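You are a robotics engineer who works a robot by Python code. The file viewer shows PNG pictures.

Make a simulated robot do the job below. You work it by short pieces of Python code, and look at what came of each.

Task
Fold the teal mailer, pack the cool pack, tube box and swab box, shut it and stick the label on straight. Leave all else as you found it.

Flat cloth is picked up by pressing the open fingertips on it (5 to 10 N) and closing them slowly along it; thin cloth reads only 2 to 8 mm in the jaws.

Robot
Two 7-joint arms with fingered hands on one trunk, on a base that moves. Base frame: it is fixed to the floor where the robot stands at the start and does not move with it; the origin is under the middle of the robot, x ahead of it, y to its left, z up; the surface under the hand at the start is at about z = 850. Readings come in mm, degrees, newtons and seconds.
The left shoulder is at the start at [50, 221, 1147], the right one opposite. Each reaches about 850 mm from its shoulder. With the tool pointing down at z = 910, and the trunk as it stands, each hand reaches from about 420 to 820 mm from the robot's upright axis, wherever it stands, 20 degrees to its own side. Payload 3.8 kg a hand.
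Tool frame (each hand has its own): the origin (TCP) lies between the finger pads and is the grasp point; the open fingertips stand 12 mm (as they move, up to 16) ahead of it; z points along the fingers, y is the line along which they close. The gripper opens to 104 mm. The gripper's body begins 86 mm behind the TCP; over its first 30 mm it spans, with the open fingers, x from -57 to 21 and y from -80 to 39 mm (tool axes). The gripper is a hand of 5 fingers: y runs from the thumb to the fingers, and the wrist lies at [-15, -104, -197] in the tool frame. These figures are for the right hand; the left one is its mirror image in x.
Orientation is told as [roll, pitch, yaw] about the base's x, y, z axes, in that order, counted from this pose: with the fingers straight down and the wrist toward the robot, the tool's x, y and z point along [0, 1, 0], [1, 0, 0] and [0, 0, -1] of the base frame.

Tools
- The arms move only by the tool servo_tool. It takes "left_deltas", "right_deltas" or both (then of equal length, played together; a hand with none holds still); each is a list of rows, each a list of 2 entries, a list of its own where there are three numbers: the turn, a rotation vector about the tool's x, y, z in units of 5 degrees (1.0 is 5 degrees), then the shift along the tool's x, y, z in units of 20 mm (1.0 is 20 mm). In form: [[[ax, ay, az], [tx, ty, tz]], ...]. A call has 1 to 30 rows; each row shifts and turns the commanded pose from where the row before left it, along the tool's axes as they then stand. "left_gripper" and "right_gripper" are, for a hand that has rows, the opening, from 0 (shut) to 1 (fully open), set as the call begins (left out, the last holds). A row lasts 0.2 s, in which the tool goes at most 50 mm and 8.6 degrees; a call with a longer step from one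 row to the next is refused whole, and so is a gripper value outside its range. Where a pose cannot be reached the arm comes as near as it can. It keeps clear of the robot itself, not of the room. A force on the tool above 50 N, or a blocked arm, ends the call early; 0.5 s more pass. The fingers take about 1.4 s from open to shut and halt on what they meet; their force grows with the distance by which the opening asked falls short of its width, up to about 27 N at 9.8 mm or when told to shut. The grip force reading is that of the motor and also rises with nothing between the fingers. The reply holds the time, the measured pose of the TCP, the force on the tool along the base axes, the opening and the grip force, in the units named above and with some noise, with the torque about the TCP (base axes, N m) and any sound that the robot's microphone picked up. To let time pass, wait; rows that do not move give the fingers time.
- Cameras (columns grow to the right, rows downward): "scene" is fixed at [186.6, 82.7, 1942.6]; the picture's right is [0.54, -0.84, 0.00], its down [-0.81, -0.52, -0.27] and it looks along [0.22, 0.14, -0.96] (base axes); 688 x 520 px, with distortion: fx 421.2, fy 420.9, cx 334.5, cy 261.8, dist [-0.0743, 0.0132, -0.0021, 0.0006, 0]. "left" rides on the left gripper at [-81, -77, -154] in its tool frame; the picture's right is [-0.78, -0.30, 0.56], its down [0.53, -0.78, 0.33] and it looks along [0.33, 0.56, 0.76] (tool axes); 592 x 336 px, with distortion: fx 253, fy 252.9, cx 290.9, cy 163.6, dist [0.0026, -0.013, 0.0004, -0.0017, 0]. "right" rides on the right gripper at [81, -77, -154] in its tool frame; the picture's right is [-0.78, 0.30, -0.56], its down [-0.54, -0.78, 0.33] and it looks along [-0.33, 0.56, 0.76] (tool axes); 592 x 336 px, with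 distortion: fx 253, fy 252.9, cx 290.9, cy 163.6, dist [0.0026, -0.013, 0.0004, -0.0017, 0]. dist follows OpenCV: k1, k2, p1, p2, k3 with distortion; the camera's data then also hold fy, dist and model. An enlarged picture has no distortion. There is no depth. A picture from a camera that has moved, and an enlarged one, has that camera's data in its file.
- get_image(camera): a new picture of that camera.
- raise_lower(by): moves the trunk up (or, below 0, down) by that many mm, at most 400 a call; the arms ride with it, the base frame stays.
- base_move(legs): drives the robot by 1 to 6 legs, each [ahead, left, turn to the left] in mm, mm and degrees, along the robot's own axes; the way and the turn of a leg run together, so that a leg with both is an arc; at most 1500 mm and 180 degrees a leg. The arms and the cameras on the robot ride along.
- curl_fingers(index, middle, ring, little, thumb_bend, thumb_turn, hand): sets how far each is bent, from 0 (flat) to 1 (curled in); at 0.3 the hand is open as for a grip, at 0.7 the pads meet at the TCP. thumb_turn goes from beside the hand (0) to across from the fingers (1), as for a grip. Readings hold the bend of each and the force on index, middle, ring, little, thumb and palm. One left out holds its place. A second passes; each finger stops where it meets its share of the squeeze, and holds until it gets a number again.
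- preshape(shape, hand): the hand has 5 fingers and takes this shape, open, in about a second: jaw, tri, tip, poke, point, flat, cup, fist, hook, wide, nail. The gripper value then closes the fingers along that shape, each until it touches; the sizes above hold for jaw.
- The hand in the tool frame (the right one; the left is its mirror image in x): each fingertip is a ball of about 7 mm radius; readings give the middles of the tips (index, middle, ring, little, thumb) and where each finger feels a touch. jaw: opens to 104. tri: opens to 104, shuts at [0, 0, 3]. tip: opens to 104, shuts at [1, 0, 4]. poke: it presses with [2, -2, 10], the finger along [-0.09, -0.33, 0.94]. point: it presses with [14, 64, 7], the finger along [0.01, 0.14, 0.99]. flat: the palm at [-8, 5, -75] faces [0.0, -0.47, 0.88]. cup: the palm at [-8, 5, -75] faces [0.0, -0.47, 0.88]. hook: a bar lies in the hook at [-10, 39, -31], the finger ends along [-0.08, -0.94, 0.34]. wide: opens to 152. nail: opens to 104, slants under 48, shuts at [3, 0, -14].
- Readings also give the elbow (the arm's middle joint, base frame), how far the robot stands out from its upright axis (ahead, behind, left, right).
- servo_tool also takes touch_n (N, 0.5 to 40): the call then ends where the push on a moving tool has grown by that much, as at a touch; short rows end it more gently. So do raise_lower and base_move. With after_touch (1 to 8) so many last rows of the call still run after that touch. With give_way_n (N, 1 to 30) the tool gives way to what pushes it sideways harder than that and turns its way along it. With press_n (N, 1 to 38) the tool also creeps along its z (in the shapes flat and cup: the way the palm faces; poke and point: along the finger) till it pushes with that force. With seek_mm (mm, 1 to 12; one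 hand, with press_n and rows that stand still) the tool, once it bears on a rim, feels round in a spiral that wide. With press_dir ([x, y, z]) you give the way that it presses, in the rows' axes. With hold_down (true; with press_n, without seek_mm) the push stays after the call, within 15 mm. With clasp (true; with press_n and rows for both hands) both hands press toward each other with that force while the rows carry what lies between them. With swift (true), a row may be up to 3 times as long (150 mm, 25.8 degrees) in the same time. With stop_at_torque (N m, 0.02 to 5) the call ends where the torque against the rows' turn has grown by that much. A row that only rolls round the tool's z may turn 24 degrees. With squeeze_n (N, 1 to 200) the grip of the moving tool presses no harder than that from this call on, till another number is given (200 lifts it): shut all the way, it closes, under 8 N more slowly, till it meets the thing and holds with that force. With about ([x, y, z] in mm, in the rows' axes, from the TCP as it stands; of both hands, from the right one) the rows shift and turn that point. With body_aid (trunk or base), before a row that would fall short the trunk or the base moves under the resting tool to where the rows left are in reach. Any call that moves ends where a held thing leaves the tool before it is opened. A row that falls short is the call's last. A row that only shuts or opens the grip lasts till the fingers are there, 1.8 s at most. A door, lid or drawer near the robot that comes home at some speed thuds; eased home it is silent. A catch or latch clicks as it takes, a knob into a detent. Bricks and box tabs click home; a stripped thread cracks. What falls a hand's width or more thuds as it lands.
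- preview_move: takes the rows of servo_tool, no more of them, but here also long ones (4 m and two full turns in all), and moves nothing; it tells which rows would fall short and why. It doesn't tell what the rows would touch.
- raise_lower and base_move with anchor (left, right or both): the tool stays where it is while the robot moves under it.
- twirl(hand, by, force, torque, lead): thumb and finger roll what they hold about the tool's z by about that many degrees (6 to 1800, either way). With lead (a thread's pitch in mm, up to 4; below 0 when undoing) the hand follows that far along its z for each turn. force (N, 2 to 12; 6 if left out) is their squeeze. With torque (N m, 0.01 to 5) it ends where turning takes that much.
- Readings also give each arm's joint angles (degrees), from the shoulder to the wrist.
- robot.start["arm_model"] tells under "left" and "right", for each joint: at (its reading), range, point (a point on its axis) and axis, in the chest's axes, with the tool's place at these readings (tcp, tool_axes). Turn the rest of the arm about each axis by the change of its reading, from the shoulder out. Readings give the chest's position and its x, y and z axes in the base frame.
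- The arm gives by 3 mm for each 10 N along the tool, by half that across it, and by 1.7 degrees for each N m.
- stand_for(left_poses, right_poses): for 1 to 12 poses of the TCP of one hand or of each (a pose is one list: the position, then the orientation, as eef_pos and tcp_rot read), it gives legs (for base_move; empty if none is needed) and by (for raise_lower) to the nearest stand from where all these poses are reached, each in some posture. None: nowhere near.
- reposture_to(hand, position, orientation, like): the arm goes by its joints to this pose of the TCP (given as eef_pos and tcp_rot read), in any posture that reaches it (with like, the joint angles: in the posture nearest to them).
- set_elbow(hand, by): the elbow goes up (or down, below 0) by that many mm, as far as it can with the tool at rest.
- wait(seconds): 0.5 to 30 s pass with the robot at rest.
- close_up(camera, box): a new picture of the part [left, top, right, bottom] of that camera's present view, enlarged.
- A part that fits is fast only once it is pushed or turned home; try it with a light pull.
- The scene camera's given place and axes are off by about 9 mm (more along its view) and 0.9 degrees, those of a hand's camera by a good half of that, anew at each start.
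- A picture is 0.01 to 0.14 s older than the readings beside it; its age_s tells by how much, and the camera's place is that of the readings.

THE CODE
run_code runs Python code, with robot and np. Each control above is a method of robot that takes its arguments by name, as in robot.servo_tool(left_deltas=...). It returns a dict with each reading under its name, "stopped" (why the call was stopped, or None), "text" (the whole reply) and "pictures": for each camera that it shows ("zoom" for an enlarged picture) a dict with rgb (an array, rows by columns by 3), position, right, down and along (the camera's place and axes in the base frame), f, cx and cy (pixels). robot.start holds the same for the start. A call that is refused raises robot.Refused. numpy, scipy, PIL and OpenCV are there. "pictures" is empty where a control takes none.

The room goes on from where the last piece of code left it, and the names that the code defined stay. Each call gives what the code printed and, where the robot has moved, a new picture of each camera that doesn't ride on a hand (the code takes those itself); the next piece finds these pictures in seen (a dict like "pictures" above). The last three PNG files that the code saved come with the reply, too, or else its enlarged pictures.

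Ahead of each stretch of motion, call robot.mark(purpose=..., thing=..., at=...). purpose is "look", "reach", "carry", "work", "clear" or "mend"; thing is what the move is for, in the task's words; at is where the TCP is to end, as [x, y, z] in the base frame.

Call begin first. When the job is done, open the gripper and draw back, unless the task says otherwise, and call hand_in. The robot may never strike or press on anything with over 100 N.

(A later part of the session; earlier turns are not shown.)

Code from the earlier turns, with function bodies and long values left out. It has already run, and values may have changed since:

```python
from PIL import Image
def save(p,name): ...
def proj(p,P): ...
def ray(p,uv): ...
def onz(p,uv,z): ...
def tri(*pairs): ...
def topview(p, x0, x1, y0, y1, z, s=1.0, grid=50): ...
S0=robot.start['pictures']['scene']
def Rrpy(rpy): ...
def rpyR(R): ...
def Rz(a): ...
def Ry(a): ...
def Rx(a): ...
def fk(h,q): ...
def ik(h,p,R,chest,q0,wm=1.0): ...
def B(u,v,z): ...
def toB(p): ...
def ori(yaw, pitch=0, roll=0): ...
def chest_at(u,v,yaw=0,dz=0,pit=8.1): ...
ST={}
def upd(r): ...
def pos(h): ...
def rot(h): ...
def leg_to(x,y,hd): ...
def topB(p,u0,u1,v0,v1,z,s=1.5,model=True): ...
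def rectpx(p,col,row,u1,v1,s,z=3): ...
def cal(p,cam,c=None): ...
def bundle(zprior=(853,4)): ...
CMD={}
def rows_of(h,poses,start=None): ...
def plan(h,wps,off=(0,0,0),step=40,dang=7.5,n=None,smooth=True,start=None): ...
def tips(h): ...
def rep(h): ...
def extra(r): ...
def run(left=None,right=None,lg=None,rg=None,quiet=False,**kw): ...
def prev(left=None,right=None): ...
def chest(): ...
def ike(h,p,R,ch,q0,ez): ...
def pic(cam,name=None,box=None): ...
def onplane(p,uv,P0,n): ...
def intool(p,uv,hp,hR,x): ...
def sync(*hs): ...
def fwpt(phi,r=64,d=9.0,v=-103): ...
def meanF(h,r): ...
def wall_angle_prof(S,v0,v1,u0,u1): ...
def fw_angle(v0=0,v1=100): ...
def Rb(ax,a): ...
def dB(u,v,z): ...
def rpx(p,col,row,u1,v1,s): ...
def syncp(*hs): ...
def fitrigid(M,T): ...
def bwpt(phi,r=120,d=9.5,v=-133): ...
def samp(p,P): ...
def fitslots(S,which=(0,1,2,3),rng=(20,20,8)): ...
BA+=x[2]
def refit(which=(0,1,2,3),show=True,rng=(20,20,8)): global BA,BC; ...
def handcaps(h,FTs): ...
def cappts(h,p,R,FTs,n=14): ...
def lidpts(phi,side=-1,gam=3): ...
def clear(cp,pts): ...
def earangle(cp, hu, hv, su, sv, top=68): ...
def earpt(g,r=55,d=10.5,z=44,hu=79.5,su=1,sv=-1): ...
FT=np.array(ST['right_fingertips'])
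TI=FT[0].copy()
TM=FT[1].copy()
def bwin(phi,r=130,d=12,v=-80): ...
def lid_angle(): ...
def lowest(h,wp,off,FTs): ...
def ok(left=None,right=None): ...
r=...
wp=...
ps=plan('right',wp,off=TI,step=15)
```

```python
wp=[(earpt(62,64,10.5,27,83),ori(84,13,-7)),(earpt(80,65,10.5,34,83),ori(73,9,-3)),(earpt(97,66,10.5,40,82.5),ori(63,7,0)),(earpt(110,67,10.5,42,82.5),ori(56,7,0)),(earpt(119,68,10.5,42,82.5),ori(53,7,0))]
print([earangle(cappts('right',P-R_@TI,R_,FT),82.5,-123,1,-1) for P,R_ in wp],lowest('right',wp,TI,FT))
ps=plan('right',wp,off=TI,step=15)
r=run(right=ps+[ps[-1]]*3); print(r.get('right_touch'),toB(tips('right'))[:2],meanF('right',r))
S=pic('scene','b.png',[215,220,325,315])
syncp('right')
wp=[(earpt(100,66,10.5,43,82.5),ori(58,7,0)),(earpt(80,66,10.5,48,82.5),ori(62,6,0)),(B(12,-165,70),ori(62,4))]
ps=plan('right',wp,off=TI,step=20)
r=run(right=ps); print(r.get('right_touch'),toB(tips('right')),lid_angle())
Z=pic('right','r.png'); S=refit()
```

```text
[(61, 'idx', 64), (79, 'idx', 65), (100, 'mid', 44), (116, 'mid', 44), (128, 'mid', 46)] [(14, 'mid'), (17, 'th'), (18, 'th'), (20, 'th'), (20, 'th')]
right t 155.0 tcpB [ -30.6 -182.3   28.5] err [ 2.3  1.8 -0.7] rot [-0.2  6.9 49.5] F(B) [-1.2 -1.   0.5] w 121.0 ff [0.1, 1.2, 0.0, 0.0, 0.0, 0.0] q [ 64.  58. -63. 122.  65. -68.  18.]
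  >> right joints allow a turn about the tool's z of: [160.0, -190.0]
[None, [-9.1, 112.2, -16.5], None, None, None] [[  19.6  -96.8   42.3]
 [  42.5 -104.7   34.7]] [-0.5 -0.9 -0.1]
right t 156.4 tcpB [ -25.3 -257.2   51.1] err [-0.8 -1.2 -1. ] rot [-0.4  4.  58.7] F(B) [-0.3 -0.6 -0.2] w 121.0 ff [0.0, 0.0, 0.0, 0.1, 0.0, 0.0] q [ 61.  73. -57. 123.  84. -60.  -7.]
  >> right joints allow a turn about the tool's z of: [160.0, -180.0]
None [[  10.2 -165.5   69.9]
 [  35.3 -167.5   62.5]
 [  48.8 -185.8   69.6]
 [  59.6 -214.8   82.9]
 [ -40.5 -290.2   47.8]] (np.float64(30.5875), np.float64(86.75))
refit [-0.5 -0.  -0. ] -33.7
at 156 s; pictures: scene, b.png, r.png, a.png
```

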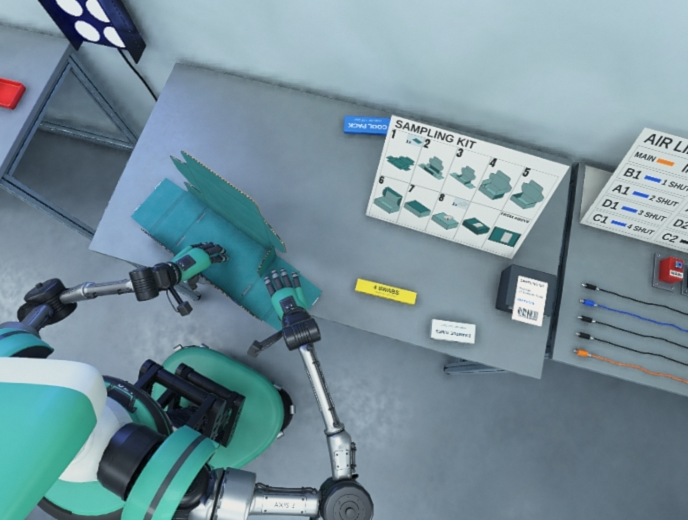

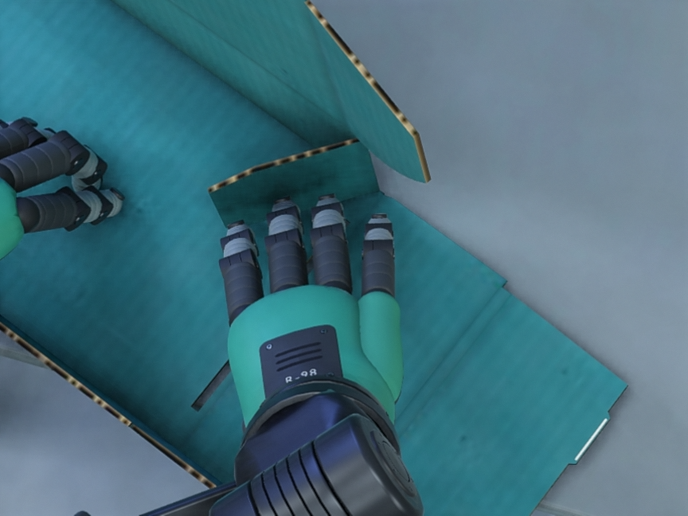

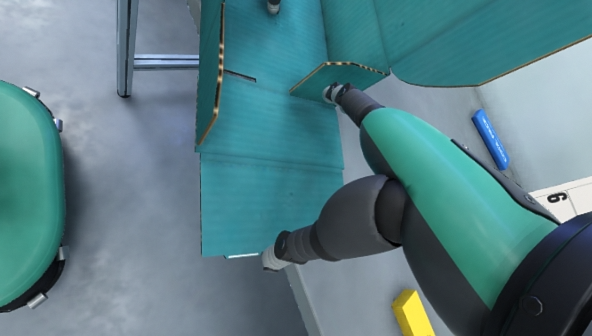

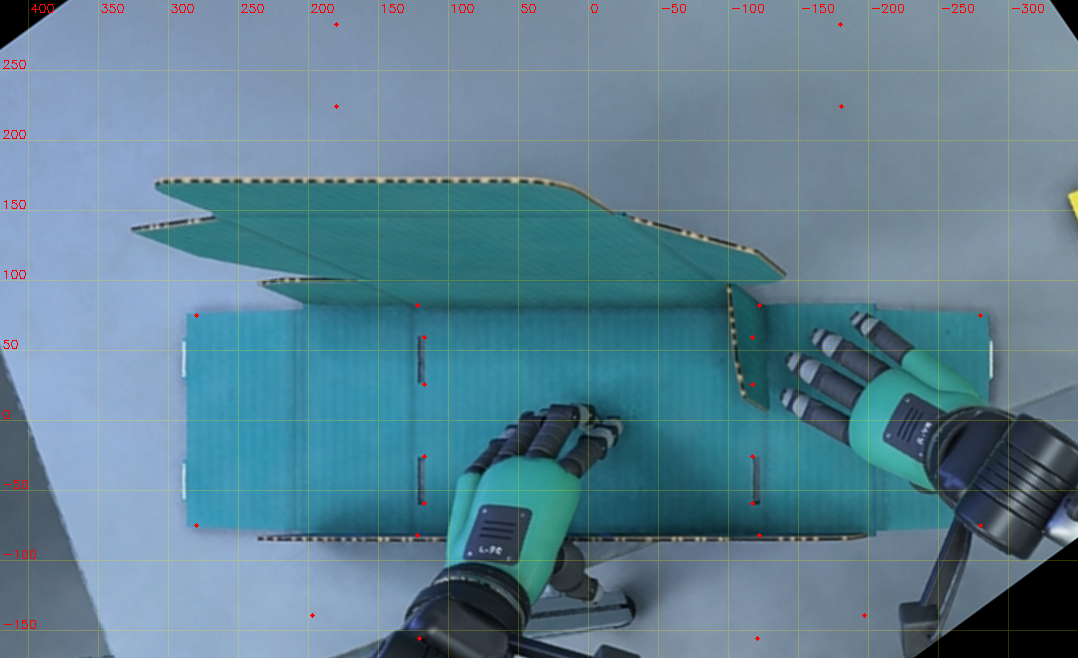

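```python
syncp('right')
wpA=[(B(38,-150,110),ori(56,2)),(B(52,-105,132),ori(49,2)),(bwin(86,v=-84),ori(46,3)),(bwin(70,v=-82),ori(46,5))]
for w,a in zip(wpA,[87,87,85,68]):
    cp=cappts('right',w[0]-w[1]@TM,w[1],FT); print(toB(w[0]),sorted(clear(cp,lidpts(a,gam=14)).items(),key=lambda a:a[1])[:3])
def fe(g,r=62,d=11.5,z=18): return earpt(g,r,d,z,-83.5,-1,-1)
wpB=[(B(60,-110,128),ori(52,5)),(B(-20,-175,110),ori(58,10)),(B(-92,-205,85),ori(58,14)),(B(-106,-190,40),ori(55,15)),(fe(0,63,15,18),ori(55,15),12)]
fr=np.array([(-83.5,v,z) for v in np.arange(-200,124,5) for z in np.arange(4,77,6) if z<np.interp(v,[-200,-175,-123],[60,72,76])])
for w in wpB:
    cp=cappts('right',w[0]-w[1]@TM,w[1],FT); print(toB(w[0]),sorted(clear(cp,fr).items(),key=lambda a:a[1])[:3])
wpC=[(fe(15),ori(55,15)),(fe(30),ori(56,15)),(fe(48,z=20),ori(57,14)),(fe(66,66,z=25),ori(58,12)),(fe(82,72,z=31),ori(60,10)),(fe(97,76,z=36),ori(62,8)),(fe(112,78,z=38),ori(64,8))]
for w in wpC:
    cp=cappts('right',w[0]-w[1]@TM,w[1],FT); print(toB(w[0]),earangle(cp,-83.5,-123,-1,-1),earangle(cp,83,-123,1,-1))
print(lowest('right',wpC,TM,FT))
psA=plan('right',wpA,off=TM,step=22); psB=plan('right',wpB,off=TM,step=35,start=psA[-1]); ok(right=psA+psB)
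```

```text
[  38. -150.  110.] [('ring', 19), ('lit', 22), ('mid', 32)]
[  52. -105.  132.] [('lit', 6), ('ring', 17), ('mid', 29)]
[ 80.6 -84.  132. ] [('lit', -8), ('ring', -2), ('mid', 5)]
[116.7 -82.  127.8] [('lit', 0), ('ring', 3), ('mid', 8)]
[  60. -110.  128.] [('th', 66), ('idx', 127), ('palmI', 133)]
[ -20. -175.  110.] [('idx', 53), ('mid', 66), ('ring', 83)]
[ -92. -205.   85.] [('mid', 18), ('ring', 34), ('idx', 35)]
[-106. -190.   40.] [('ring', 5), ('mid', 13), ('lit', 29)]
[ -98.5 -186.    18. ] [('ring', -3), ('mid', 6), ('lit', 25)]
[ -78.6 -185.9   18. ] (14, 'mid', 63) (-99, None, 0)
[ -62.5 -182.4   18. ] (29, 'mid', 63) (-99, None, 0)
[ -45.1 -173.    20. ] (47, 'mid', 63) (-99, None, 0)
[ -27.9 -160.4   25. ] (65, 'mid', 67) (-99, None, 0)
[ -13.8 -144.4   31. ] (81, 'mid', 73) (-99, None, 0)
[  -6.7 -125.2   36. ] (99, 'idx', 54) (82, 'ring', 78)
[  -6.9 -104.4   38. ] (119, 'idx', 56) (98, 'ring', 75)
[(10, 'mid'), (10, 'mid'), (12, 'mid'), (18, 'mid'), (23, 'th'), (23, 'th'), (25, 'th')]
20 rows: ['right hand would fall short: row 16, 17, 18 (row 16: joint 4 at its end (1 is at the shoulder); short by 10.0 mm and 0.0 degrees; the last pose is in reach with the trunk moved by 50.0 mm; with body_aid the robot looks for a place from which the rows are in reach)']
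at 156 s; pictures: scene
```

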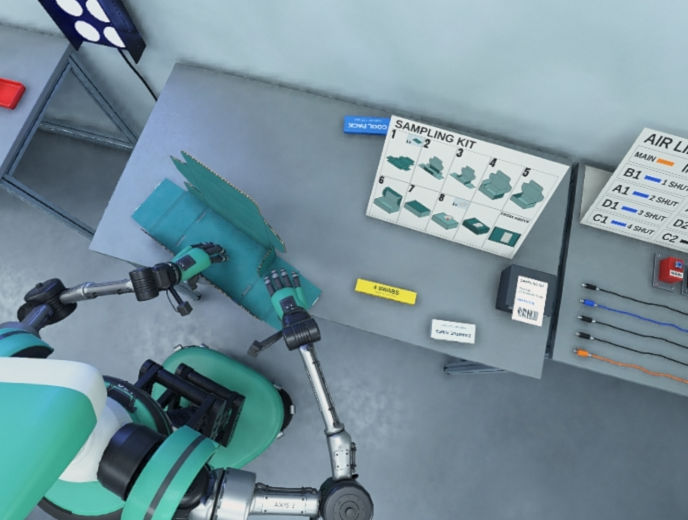

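```python
wpB=[(B(60,-110,128),ori(56,6)),(B(-20,-185,108),ori(68,14)),(B(-90,-222,70),ori(73,20)),(B(-114,-205,35),ori(73,22)),(B(-116,-176,17),ori(73,22),15)]
for w in wpB:
    cp=cappts('right',w[0]-w[1]@TM,w[1],FT); print(toB(w[0]),sorted(clear(cp,fr).items(),key=lambda a:a[1])[:3])
wpC=[(B(-96,-176,17),ori(73,22)),(B(-76,-177,17),ori(72,21)),(B(-52,-174,19),ori(69,19)),(fe(60,64,z=23),ori(65,15)),(fe(78,70,z=30),ori(63,11)),(fe(97,76,z=36),ori(63,8)),(fe(110,78,z=38),ori(64,8)),(fe(120,79,z=38),ori(65,8))]
for w in wpC:
    cp=cappts('right',w[0]-w[1]@TM,w[1],FT); print(toB(w[0]),earangle(cp,-83.5,-123,-1,-1),earangle(cp,83,-123,1,-1),toB(w[0]-w[1]@TM+w[1]@np.array([81,-77,-154])))
print(lowest('right',wpC,TM,FT))
psA=plan('right',wpA,off=TM,step=22); psB=plan('right',wpB,off=TM,step=35,start=psA[-1]); ok(right=psA+psB)
```

```text
[  60. -110.  128.] [('th', 76), ('idx', 127), ('palmI', 136)]
[ -20. -185.  108.] [('idx', 53), ('mid', 66), ('ring', 87)]
[ -90. -222.   70.] [('mid', 17), ('idx', 34), ('ring', 34)]
[-114. -205.   35.] [('ring', 13), ('mid', 22), ('lit', 32)]
[-116. -176.   17.] [('lit', 3), ('ring', 6), ('mid', 24)]
[ -96. -176.   17.] (13, 'ring', 67) (-99, None, 0) [-218.6 -264.2  210.7]
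[ -76. -177.   17.] (28, 'ring', 72) (-99, None, 0) [-201.2 -266.2  208.6]
[ -52. -174.   19.] (41, 'mid', 60) (-99, None, 0) [-184.1 -262.7  206.2]
[ -33.8 -165.    23. ] (59, 'mid', 65) (-99, None, 0) [-177.1 -255.8  200.6]
[ -17.4 -148.8   30. ] (77, 'mid', 71) (-99, None, 0) [-169.3 -245.3  197.2]
[  -6.7 -125.2   36. ] (99, 'idx', 54) (82, 'ring', 78) [-162.4 -229.3  194.9]
[  -6.3 -107.1   38. ] (117, 'idx', 56) (96, 'ring', 75) [-160.2 -213.9  196.9]
[ -9.3 -93.5  38. ] (130, 'idx', 59) (106, 'ring', 78) [-161.3 -202.9  196.9]
[(10, 'mid'), (10, 'mid'), (12, 'mid'), (16, 'mid'), (22, 'mid'), (23, 'th'), (25, 'th'), (25, 'th')]
21 rows: ['every row is in reach']
at 156 s; pictures: scene
```

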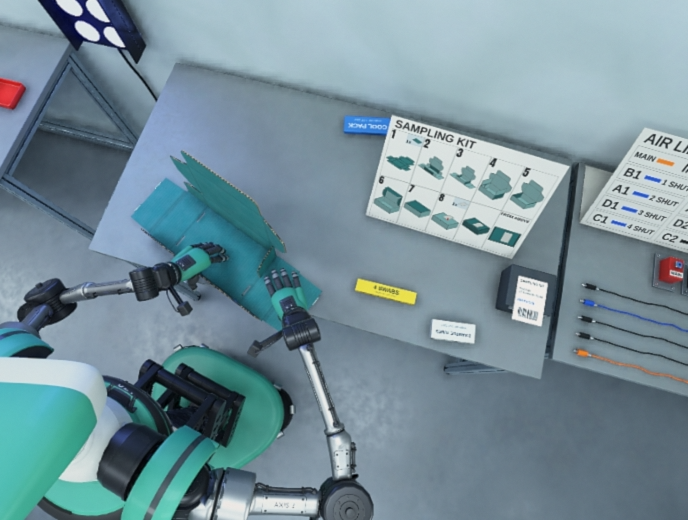

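```python
wpB[-1]=(B(-116,-180,17),ori(73,22),15)
psB=plan('right',wpB,off=TM,step=35,start=psA[-1])
robot.mark(purpose='work',thing='lid, leaned back out of the way',at=[float(x) for x in psA[-1][0]])
r=run(right=psA); print(r.get('right_touch'),lid_angle())
robot.mark(purpose='reach',thing='front right ear of the mailer',at=[float(x) for x in psB[-1][0]])
r=run(right=psB); print(r.get('right_touch'),toB(tips('right')),lid_angle())
Z=pic('right','r.png'); S=refit()
```

```text
right t 158.6 tcpB [  32.8 -149.9  120.3] err [-1.1  2.7  2.5] rot [ 0.1  4.9 42.8] F(B) [-0.2 -0.1 -0.2] w 121.0 ff [0.0, 0.1, 0.3, 0.1, 0.0, 0.0] q [ 77.  47. -60. 109.  69. -78.  21.]
  >> right joints allow a turn about the tool's z of: [170.0, -160.0]
None (np.float64(15.275), np.float64(67.75))
right t 161.3 tcpB [-157.5 -277.3   39.7] err [-0.4  1.4  0.6] rot [-0.5 22.2 69.6] F(B) [ 0.4 -0.3 -0.4] w 121.0 ff [0.0, 0.0, 0.0, 0.1, 0.0, 0.1] q [ 62.  77. -60. 142.  80. -77.  -0.]
  >> right joints allow a turn about the tool's z of: [0.0, -200.0]
None [[-139.9 -179.6   27. ]
 [-115.6 -179.5   16.9]
 [ -98.2 -192.3   26.8]
 [ -80.5 -213.8   45.7]
 [-166.  -311.9   48. ]] (np.float64(14.2625), np.float64(78.0))
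refit [0.2 0.1 0. ] -35.1
at 161 s; pictures: scene, r.png, a.png
```

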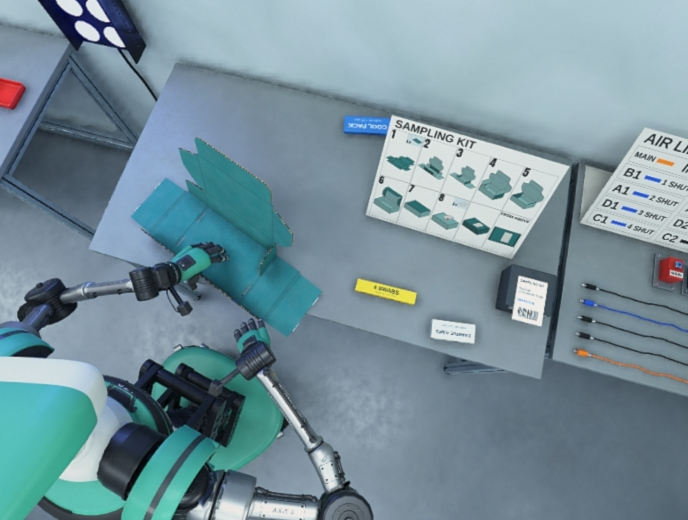

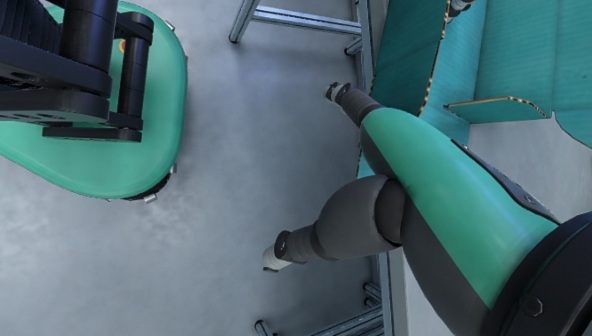

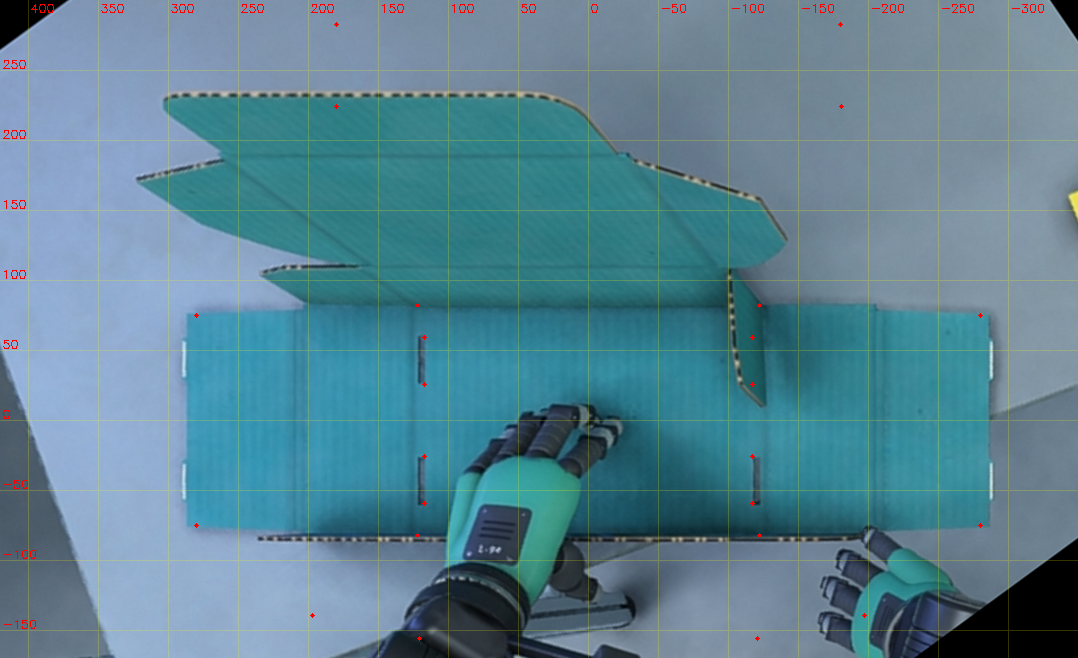

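```python
syncp('right')
wpC=[(B(-96,-178,15.5),ori(73,21)),(B(-76,-178,15.5),ori(72,20)),(B(-52,-174,18),ori(69,18)),(fe(60,64,z=23),ori(65,15))]
ps=plan('right',wpC,off=TM,step=12)
if ok(right=ps):
    robot.mark(purpose='work',thing='front right ear of the mailer',at=[float(x) for x in fe(120,79,z=38)-ori(65,8)@TM])
    r=run(right=ps); print(r.get('right_touch'),toB(tips('right'))[1])
    Z=pic('right','r.png'); S=refit()
```

```text
8 rows: ['every row is in reach']
right t 163.2 tcpB [ -89.3 -258.8   32. ] err [-0.1 -0.1  0. ] rot [-0.3 15.2 61.9] F(B) [-1.5 -0.7  0.2] w 121.0 ff [0.1, 0.8, 0.0, 0.0, 0.0, 0.0] q [ 61.  72. -59. 131.  78. -72.   0.]
  >> right joints allow a turn about the tool's z of: [150.0, -190.0]
[None, [-14.5, 112.7, -17.1], None, None, None] [ -35.6 -167.1   22.3]
refit [ 0.4 -0.   0.1] -32.7
at 163 s; pictures: scene, r.png, a.png
```

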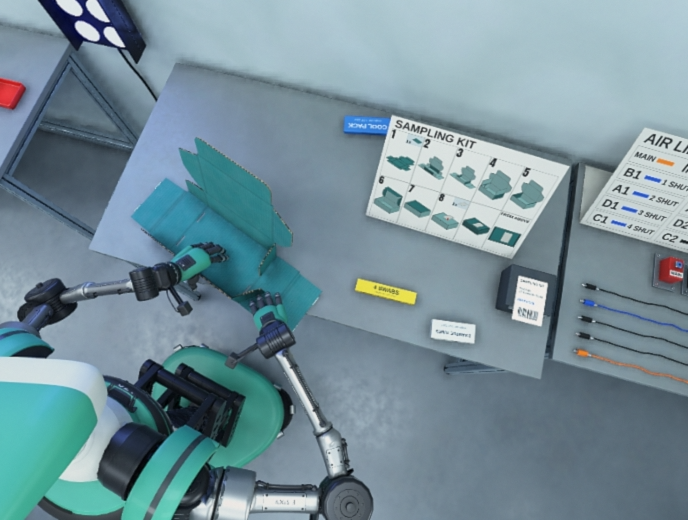

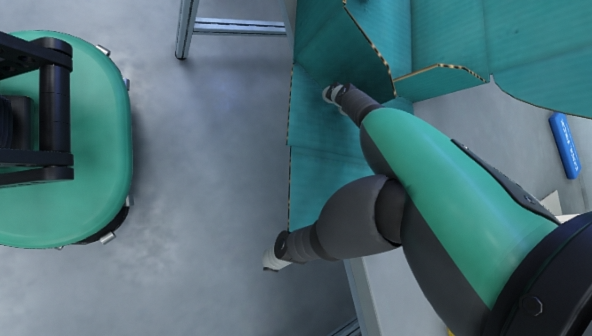

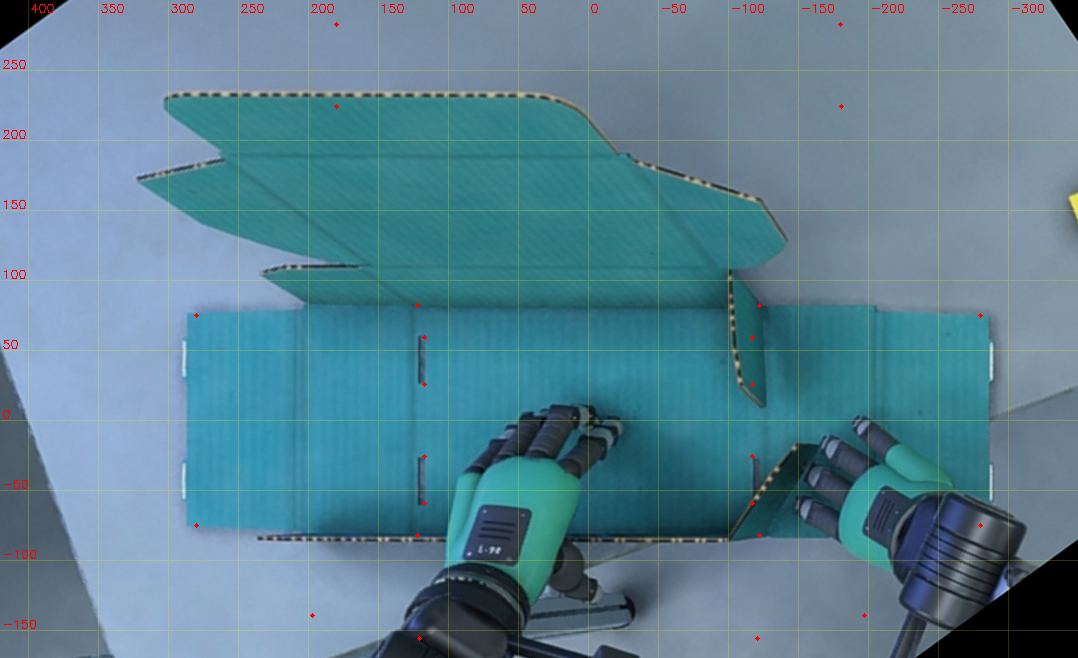

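```python
syncp('right')
wpC=[(fe(78,70,z=30),ori(63,11)),(fe(97,76,z=36),ori(63,8)),(fe(110,78,z=38),ori(64,8)),(fe(120,79,z=38),ori(65,8))]
ps=plan('right',wpC,off=TM,step=14)
r=run(right=ps+[ps[-1]]*3); print(r.get('right_touch'),toB(tips('right'))[:3])
S=pic('scene','b.png',[205,230,315,325])
syncp('right')
wp=[(fe(100,76,z=38),ori(65,8)),(fe(80,74,z=40),ori(68,8)),(B(-28,-185,48),ori(74,6))]
ps=plan('right',wp,off=TM,step=20)
r=run(right=ps); print(r.get('right_touch'),toB(tips('right')),lid_angle())
Z=pic('right','r.png'); S=refit()
```

```text
right t 165.2 tcpB [ -64.5 -186.1   35.3] err [0.3 1.4 1.6] rot [-0.3  7.9 61.7] F(B) [ 0.3 -2.4 -0.5] w 120.4 ff [0.7, 0.1, 0.4, 0.0, 0.0, 0.0] q [ 62.  60. -60. 126.  72. -69.   6.]
  >> right joints allow a turn about the tool's z of: [150.0, -190.0]
[[15.9, 103.3, -22.2], None, [-35.4, 104.9, -23.3], None, None] [[ -33.4  -91.9   46.3]
 [  -8.6  -93.8   39.9]
 [   6.4 -110.2   47.1]]
right t 167.1 tcpB [ -67.  -288.1   39.8] err [ 1.  -1.7 -0.1] rot [-0.2  6.1 70.9] F(B) [-0.4 -0.2  0.6] w 121.1 ff [0.0, 0.0, 0.1, 0.0, 0.0, 0.1] q [ 57.  82. -56. 126.  94. -59. -24.]
  >> right joints allow a turn about the tool's z of: [160.0, -170.0]
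None [[ -51.4 -190.6   54.1]
 [ -26.6 -188.2   47.8]
 [  -9.3 -202.2   54.6]
 [   7.6 -227.9   68.5]
 [ -75.  -323.6   37.9]] (np.float64(23.8), np.float64(78.0))
refit [-0.3  0.1 -0.2] -23.4
at 167 s; pictures: scene, b.png, r.png, a.png
```

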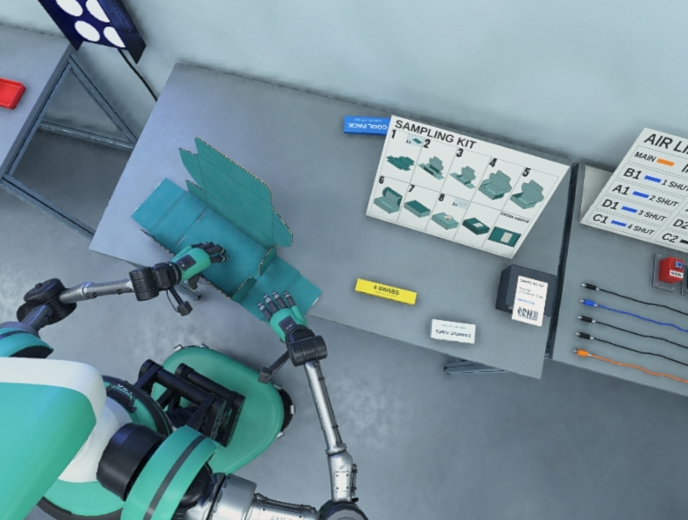

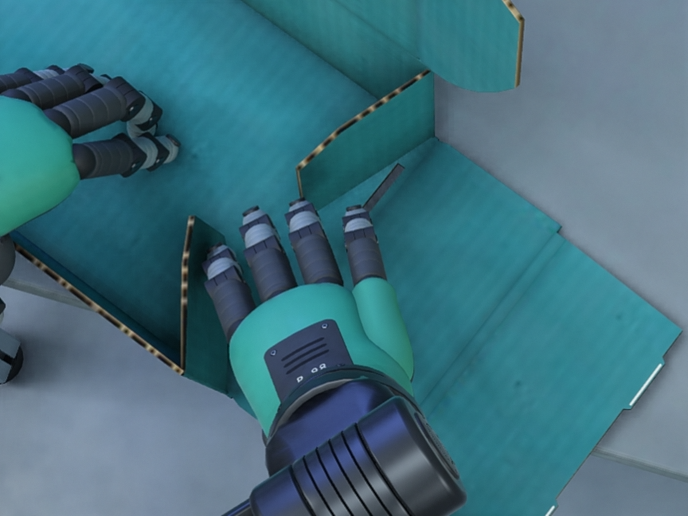

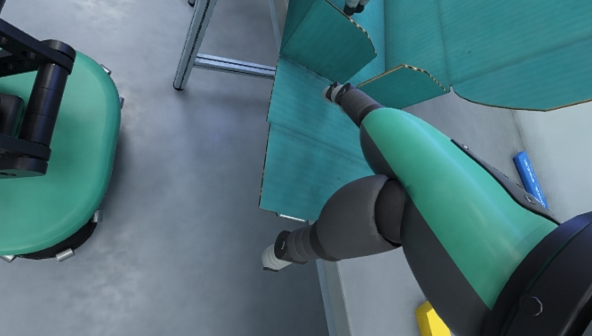

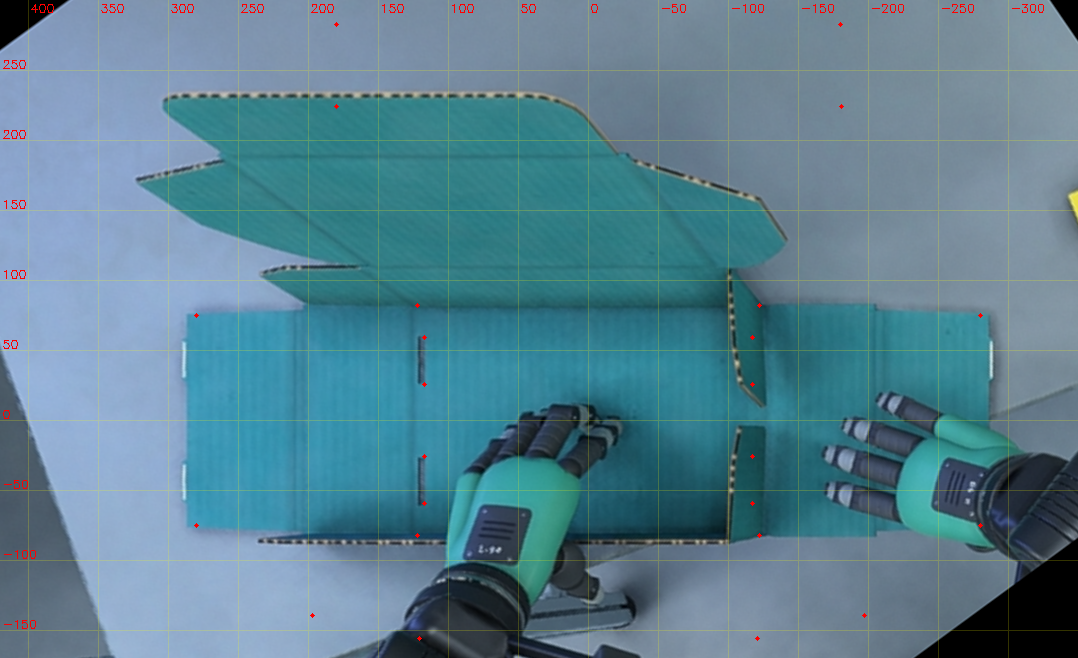

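```python
sync('left'); syncp('right')
pl,Rl_=CMD['left']; print(toB(pl),rpyR(Rl_))
Rl2=ori(-6,5); tipL=np.array(ST['left_fingertips'][1])
Lp=plan('left',[(pl+Rl_@tipL+dB(0,2,18),Rl_),(B(0,40,22),Rl2),(B(0,42,17),Rl2)],off=tipL,step=14)
wp=[(B(-45,-290,36),ori(84,3)),(B(-58,-312,2),ori(88,0)),(B(-58,-303,-32),ori(88,0))]
Rp=plan('right',wp,off=TM,step=30)
print(toB(Lp[-1][0]+np.array(ST['left_fingertips'])@Rl2.T))
if ok(Lp,Rp):
    robot.mark(purpose='reach',thing='right side wall of the mailer',at=[float(x) for x in Rp[-1][0]])
    r=run(Lp,Rp,lg=1.0); print(toB(tips('left')),toB(tips('right')))
    if not r['stopped']:
        sync('left'); pl,Rl_=CMD['left']
        r=run([(pl+dB(0,0,-4),Rl_)]*6,press_n=20,hold_down=True); print(r['left_touch'],toB(tips('left')))
    Z=pic('right','r.png'); S=refit()
```

```text
[-62.3 -11.4   4.4] [ 0.1 -0.8 -8.7]
[[  -1.2   24.5   18.3]
 [  -0.    42.    17. ]
 [   2.6   58.1   21.3]
 [   3.8   73.    40.5]
 [-117.9   41.4   29.8]]
7 rows: ['every row is in reach']
left t 169.8 tcpB [-62.7  39.6  22.5] err [-4.2  3.4 -3.7] rot [ 0.3  6.  -8.9] F(B) [0.5 0.4 0.1] w 97.0 ff [0.0, 0.0, 0.0, 0.0, 0.1, 0.0] q [ 38.  35. -38. 124.  32. -94.  36.]
right t 169.8 tcpB [ -73.5 -409.5  -50.2] err [-1.2  0.1  1.2] rot [ 0.   0.1 84.7] F(B) [0.1 0.  0. ] w 121.2 ff [0.0, 0.1, 0.0, 0.0, 0.0, 0.0] q [ 46.  92. -64. 109. 124. -51. -81.]
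  >> left joints allow a turn about the tool's z of: [210.0, -40.0]
  >> right joints allow a turn about the tool's z of: [40.0, -140.0]
[[  -5.6   28.1   13.5]
 [  -4.4   45.6   12.3]
 [  -1.8   61.7   16.7]
 [  -0.3   76.4   36. ]
 [-121.    45.6   27.8]] [[ -81.9 -313.2  -25.7]
 [ -58.4 -304.3  -31.1]
 [ -38.2 -314.4  -25.3]
 [ -15.6 -336.5  -13.6]
 [ -72.6 -445.6  -55.9]]
left t 171.7 tcpB [-62.5  39.7  16.3] err [-0.3 -0.   6. ] rot [ 0.5  3.2 -8.7] F(B) [-3.3  0.2 20. ] w 97.0 ff [0.0, 20.2, 0.0, 0.0, 0.1, 0.0] q [ 36.  36. -39. 126.  29. -90.  36.]
  >> left joints allow a turn about the tool's z of: [210.0, -40.0]
[None, [7.8, 61.8, 10.7], None, None, None] [[  -5.    28.4   10.1]
 [  -3.8   45.9    9. ]
 [  -1.5   62.    13.5]
 [  -1.    76.7   32.8]
 [-121.1   45.5   18.7]]
refit [ 8.6 15.7 -2.1] -22.1
at 172 s; pictures: scene, r.png, a.png
```

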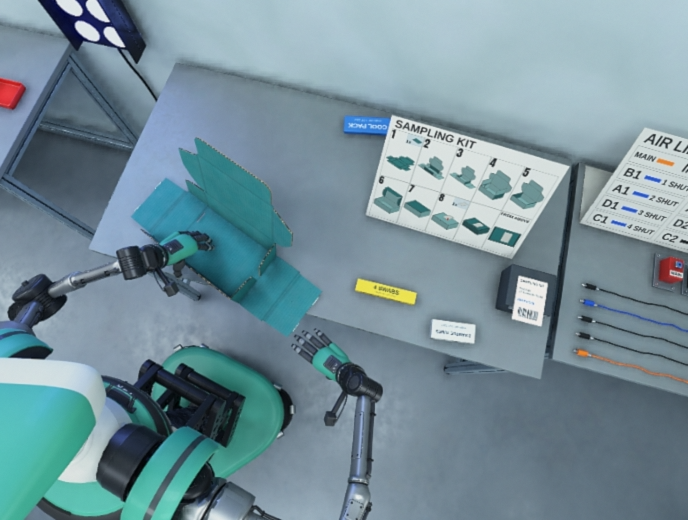

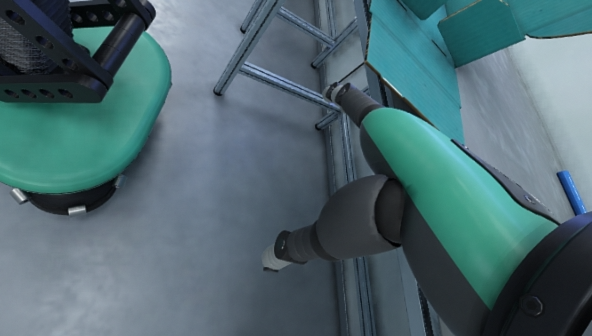

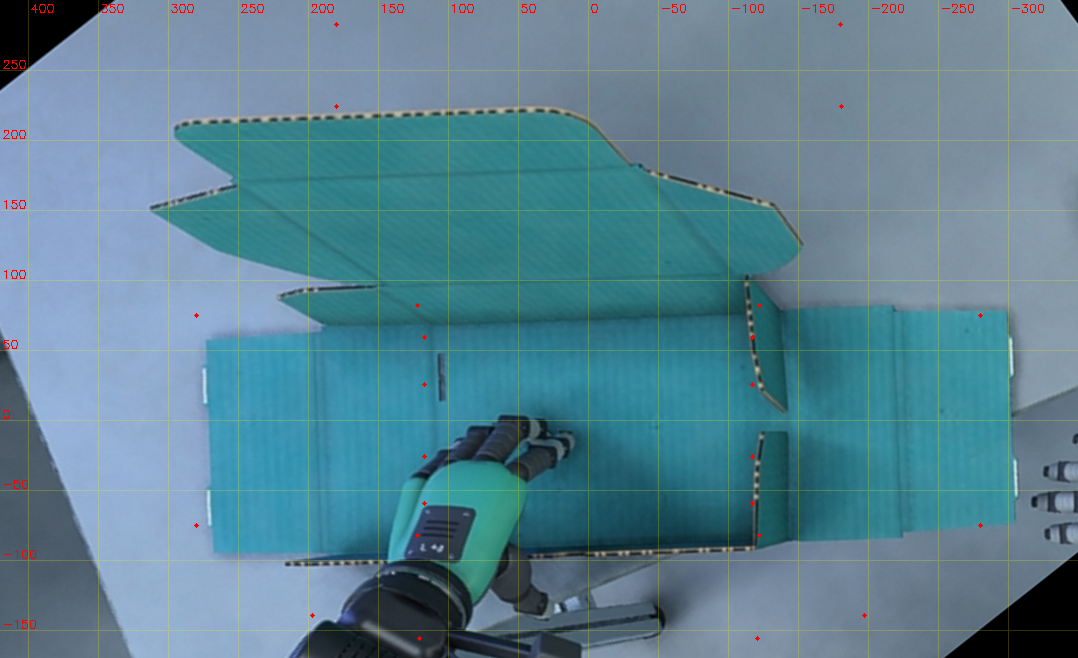

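```python
BA+=2.1; BC=B(-8.6,-15.7,0); print(BC,BA)
def look(name='a.png',z=3,s=1.4,box=(-170,300,-350,420),model=True):
    c=proj(cal(S0,'scene'),B(0,0,0)); S=pic('scene',None,[max(c[0]-125,0),c[1]-140,c[0]+125,c[1]+100])
    Image.fromarray(topB(S,*box,z,s,model=model)).save(name); return S
S=look()
syncp('right')
def swpt(psi,r=130,d=11,u=-50,sv=-1):
    a=np.radians(psi); return B(u,sv*(126.5+r*np.cos(a)+d*np.sin(a)),1.5+r*np.sin(a)-d*np.cos(a))
wp=[(B(-58,-263,-31),ori(88,0)),(B(-57,-262,-5),ori(88,0)),(B(-52,-257,25),ori(89,0)),(B(-45,-245,55),ori(90,0)),(swpt(45,128,11,-35),ori(90,0))]
print(lowest('right',wp,TM,FT))
ps=plan('right',wp,off=TM,step=16); ok(right=ps)
```

```text
[291.8 524.6 850. ] -3.058001597401361
[(-64, 'th'), (-38, 'th'), (-8, 'th'), (22, 'th'), (51, 'th')]
11 rows: ['every row is in reach']
at 175 s; pictures: scene, a.png
```

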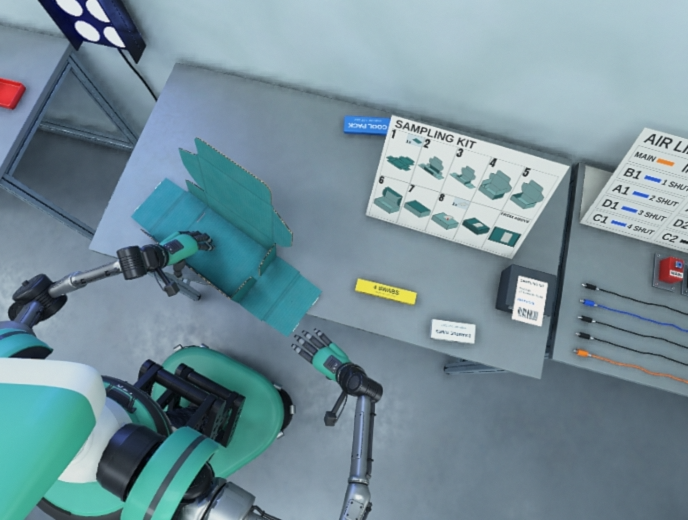

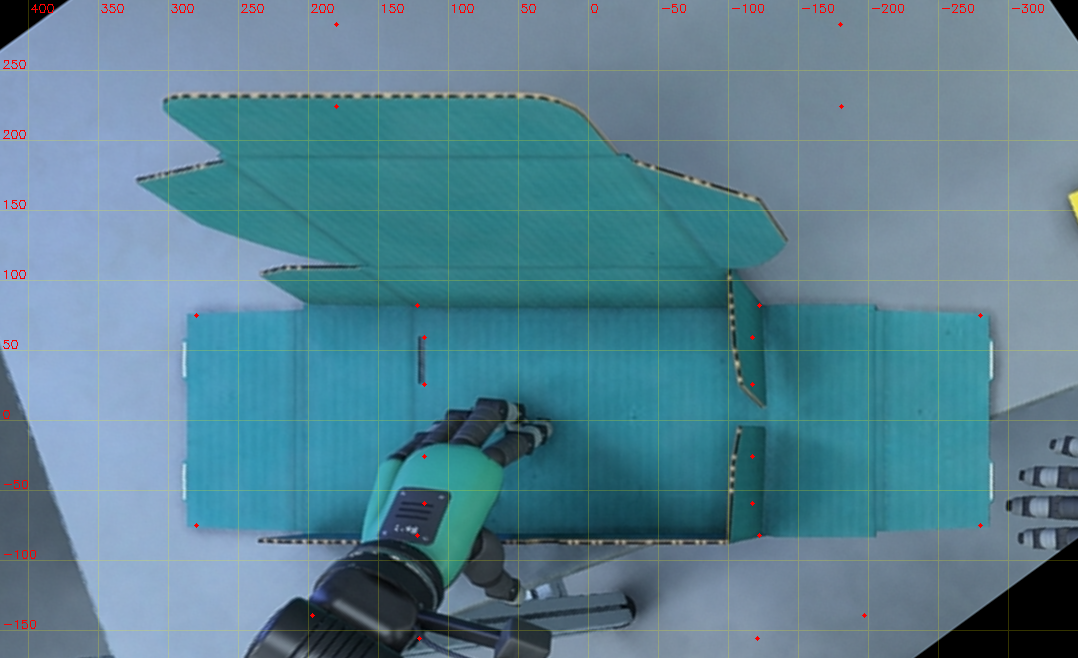

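```python
robot.mark(purpose='work',thing='right side wall of the mailer',at=[float(x) for x in swpt(90,140,11,-15)-ori(90)@TM])
r=run(right=ps); print(r.get('right_touch'),meanF('right',r),toB(tips('right')),meanF('left',r))
Z=pic('right','r.png'); L=pic('left','l.png'); S=look()
```

```text
right t 179.0 tcpB [ -44.3 -331.7   64.8] err [ 1.2  0.1 -0. ] rot [-0.2  0.  87. ] F(B) [-0.5 -2.7 -0.9] w 121.2 ff [0.0, 1.2, 0.1, 0.0, 0.1, 0.1] q [ 56.  83. -52. 114. 115. -67. -58.]
  >> right joints allow a turn about the tool's z of: [190.0, -140.0]
[None, [-11.2, 110.1, -23.4], None, None, None] [-0.5 -2.7 -0.9] [[ -56.5 -235.8   89.5]
 [ -34.6 -226.1   83.1]
 [ -12.8 -235.3   90. ]
 [  10.5 -256.5  101.7]
 [ -42.  -367.7   59. ]] [-4.4  2.3 21. ]
at 180 s; pictures: scene, r.png, l.png, a.png
```

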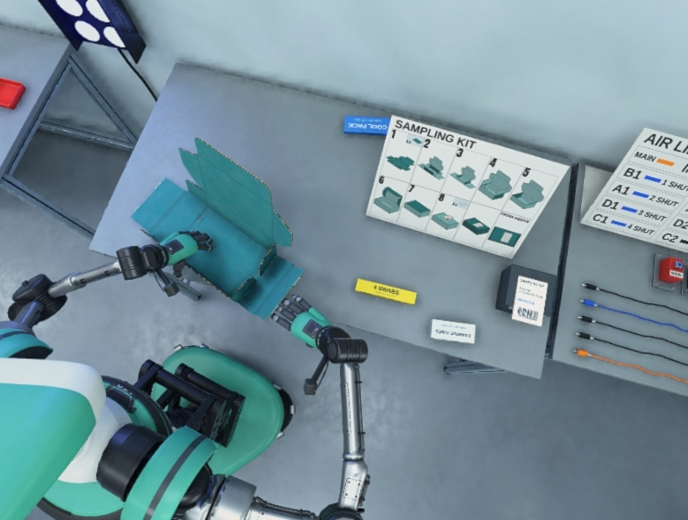

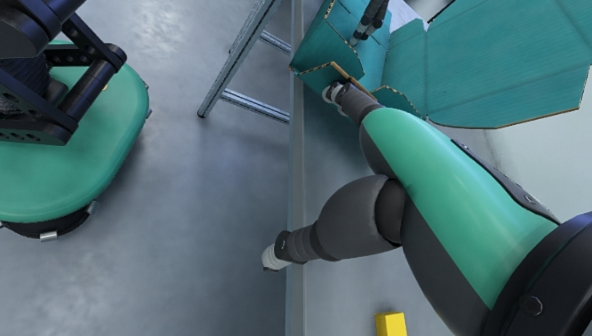

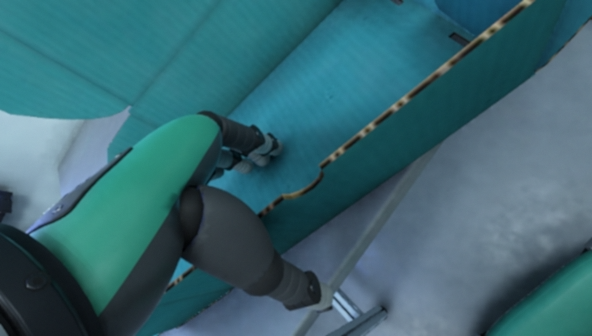

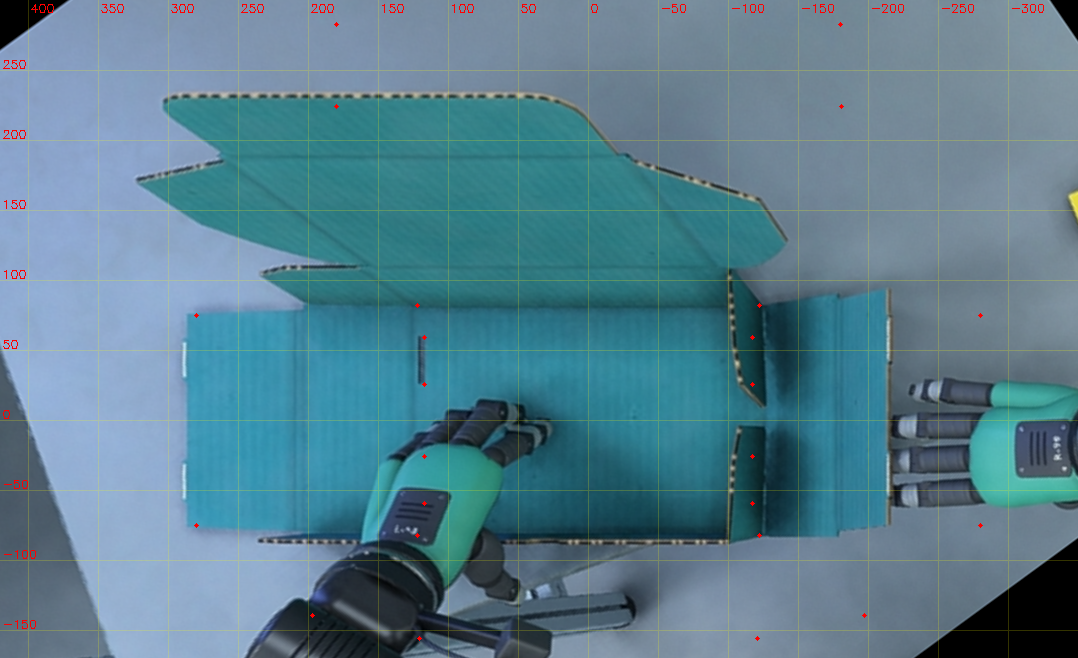

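```python
syncp('right')
wp=[(swpt(60,130,11.5,-22),ori(90,-3)),(swpt(75,134,12,-10),ori(90,-6)),(swpt(88,140,12,-3),ori(90,-10))]
ps=plan('right',wp,off=TM,step=18)
if ok(right=ps):
    r=run(right=ps+[ps[-1]]); print(r.get('right_touch'),meanF('right',r),toB(tips('right'))[1])
    Z=pic('right','r.png'); L=pic('left','l.png'); S=look()
```

```text
6 rows: ['every row is in reach']
right t 183.9 tcpB [ -12.4 -247.1  100.8] err [ 1.1 -1.7 -2.5] rot [-0.2 -9.9 87. ] F(B) [-0.4 -0.  -1.3] w 121.2 ff [0.1, 0.8, 0.0, 0.0, 0.1, 0.1] q [ 63.  70. -53. 109. 116. -65. -52.]
  >> right joints allow a turn about the tool's z of: [190.0, -140.0]
[None, [-9.7, 114.1, -18.4], None, None, None] [-0.4 -0.  -1.3] [  -2.8 -146.2  137. ]
at 185 s; pictures: scene, r.png, l.png, a.png
```

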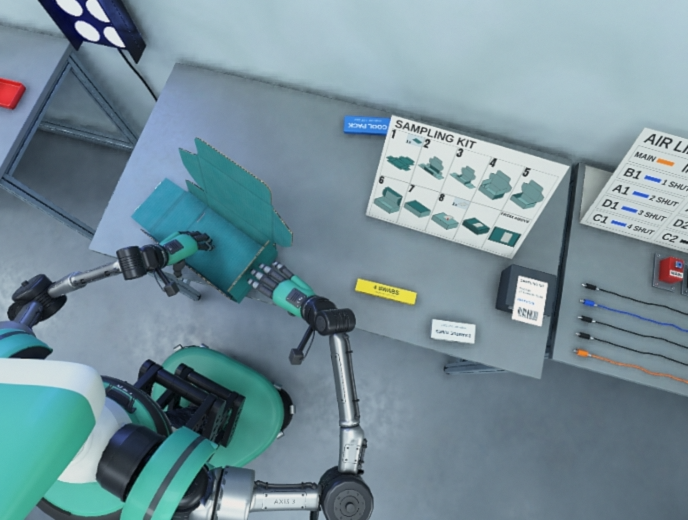

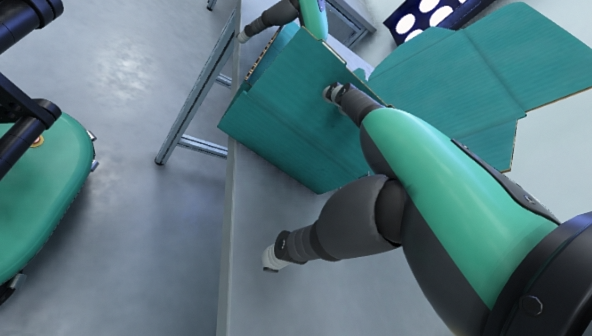

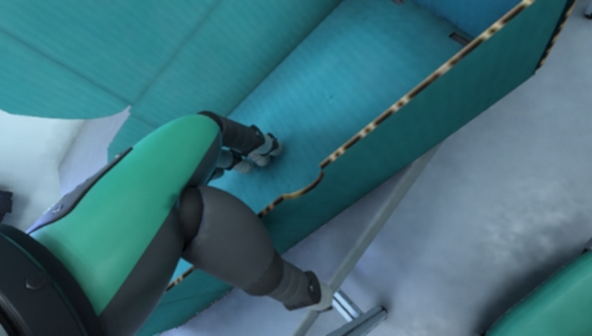

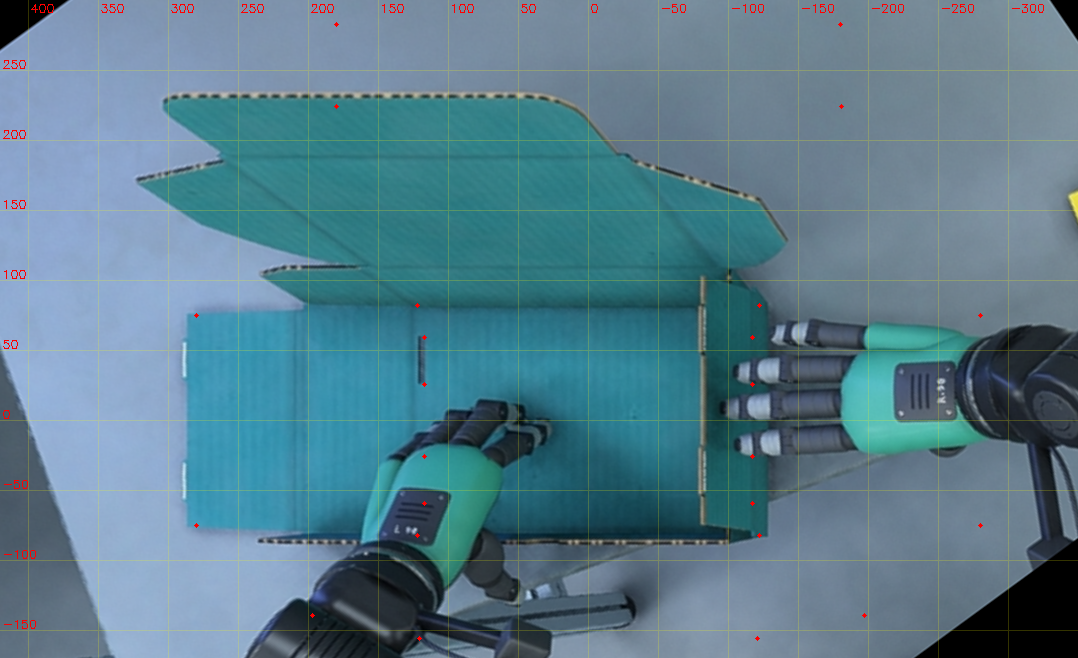

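```python
r=upd(robot.preshape(shape='jaw',hand='right')); print(r['right_fingertips'],r.get('right_touch'),toB(tips('right')))
syncp('right')
def roll_pose(tip,thumb,u=-12,sv=-1):
    # tip, thumb: (|v|,z) of finger-tip and thumb-tip centres; returns TCP pose and opening
    tip=np.array(tip,float); thumb=np.array(thumb,float); d=np.array([thumb[0]-tip[0],tip[1]-thumb[1]])
    beta=np.degrees(np.arctan2(d[1],d[0])); w=np.linalg.norm(d)-14.5; R=ori(-90*sv,-beta); m=(tip+thumb)/2
    return (B(u,sv*m[0],m[1])-R@np.array([0,0,3.5]),R),w,beta
def iw(delta,s=60,d=11.5):
    a=np.radians(delta); return (125-s*np.sin(a)+d*np.cos(a),81+s*np.cos(a)+d*np.sin(a))
def with_w(tip,w,beta): return (tip[0]+(w+14.5)*np.cos(np.radians(beta)),tip[1]-(w+14.5)*np.sin(np.radians(beta)))
k1=[roll_pose(t,with_w(t,68,b)) for t,b in [((170,120),22),((150,132),31),(iw(0),36)]]
k2=[roll_pose(iw(dl),with_w(iw(dl),68,36)) for dl in (15,30,45,58,70)]
for k in k1+k2: print(toB(k[0][0]),round(k[1]),round(k[2]))
ps1=plan('right',[k[0] for k in k1],step=14,dang=6); ps2=plan('right',[k[0] for k in k2],step=12,start=ps1[-1]); ok(right=ps1+ps2)
```

```text
[[5.3, 59.2, 1.8], [-10.7, 62.2, 3.5], [-28.0, 67.1, -1.9], [-44.1, 61.0, -21.1], [0.9, -57.9, 2.7]] None [[ -18.  -188.7  109. ]
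 [  -2.  -185.4  107.9]
 [  15.3 -181.6  114.2]
 [  31.3 -190.9  132.1]
 [ -13.6 -303.9   88. ]]
[ -12.  -209.6  107.8] 68 22
[ -12.  -187.2  113.8] 68 31
[ -12.  -171.9  119.6] 68 36
[ -12.  -156.   120.5] 68 36
[ -12.  -140.4  117.3] 68 36
[ -12.  -126.1  110.1] 68 36
[ -12.  -115.6  101.1] 68 36
[ -12.  -108.    90.9] 68 36
13 rows: ['every row is in reach']
at 188 s; pictures: scene
```

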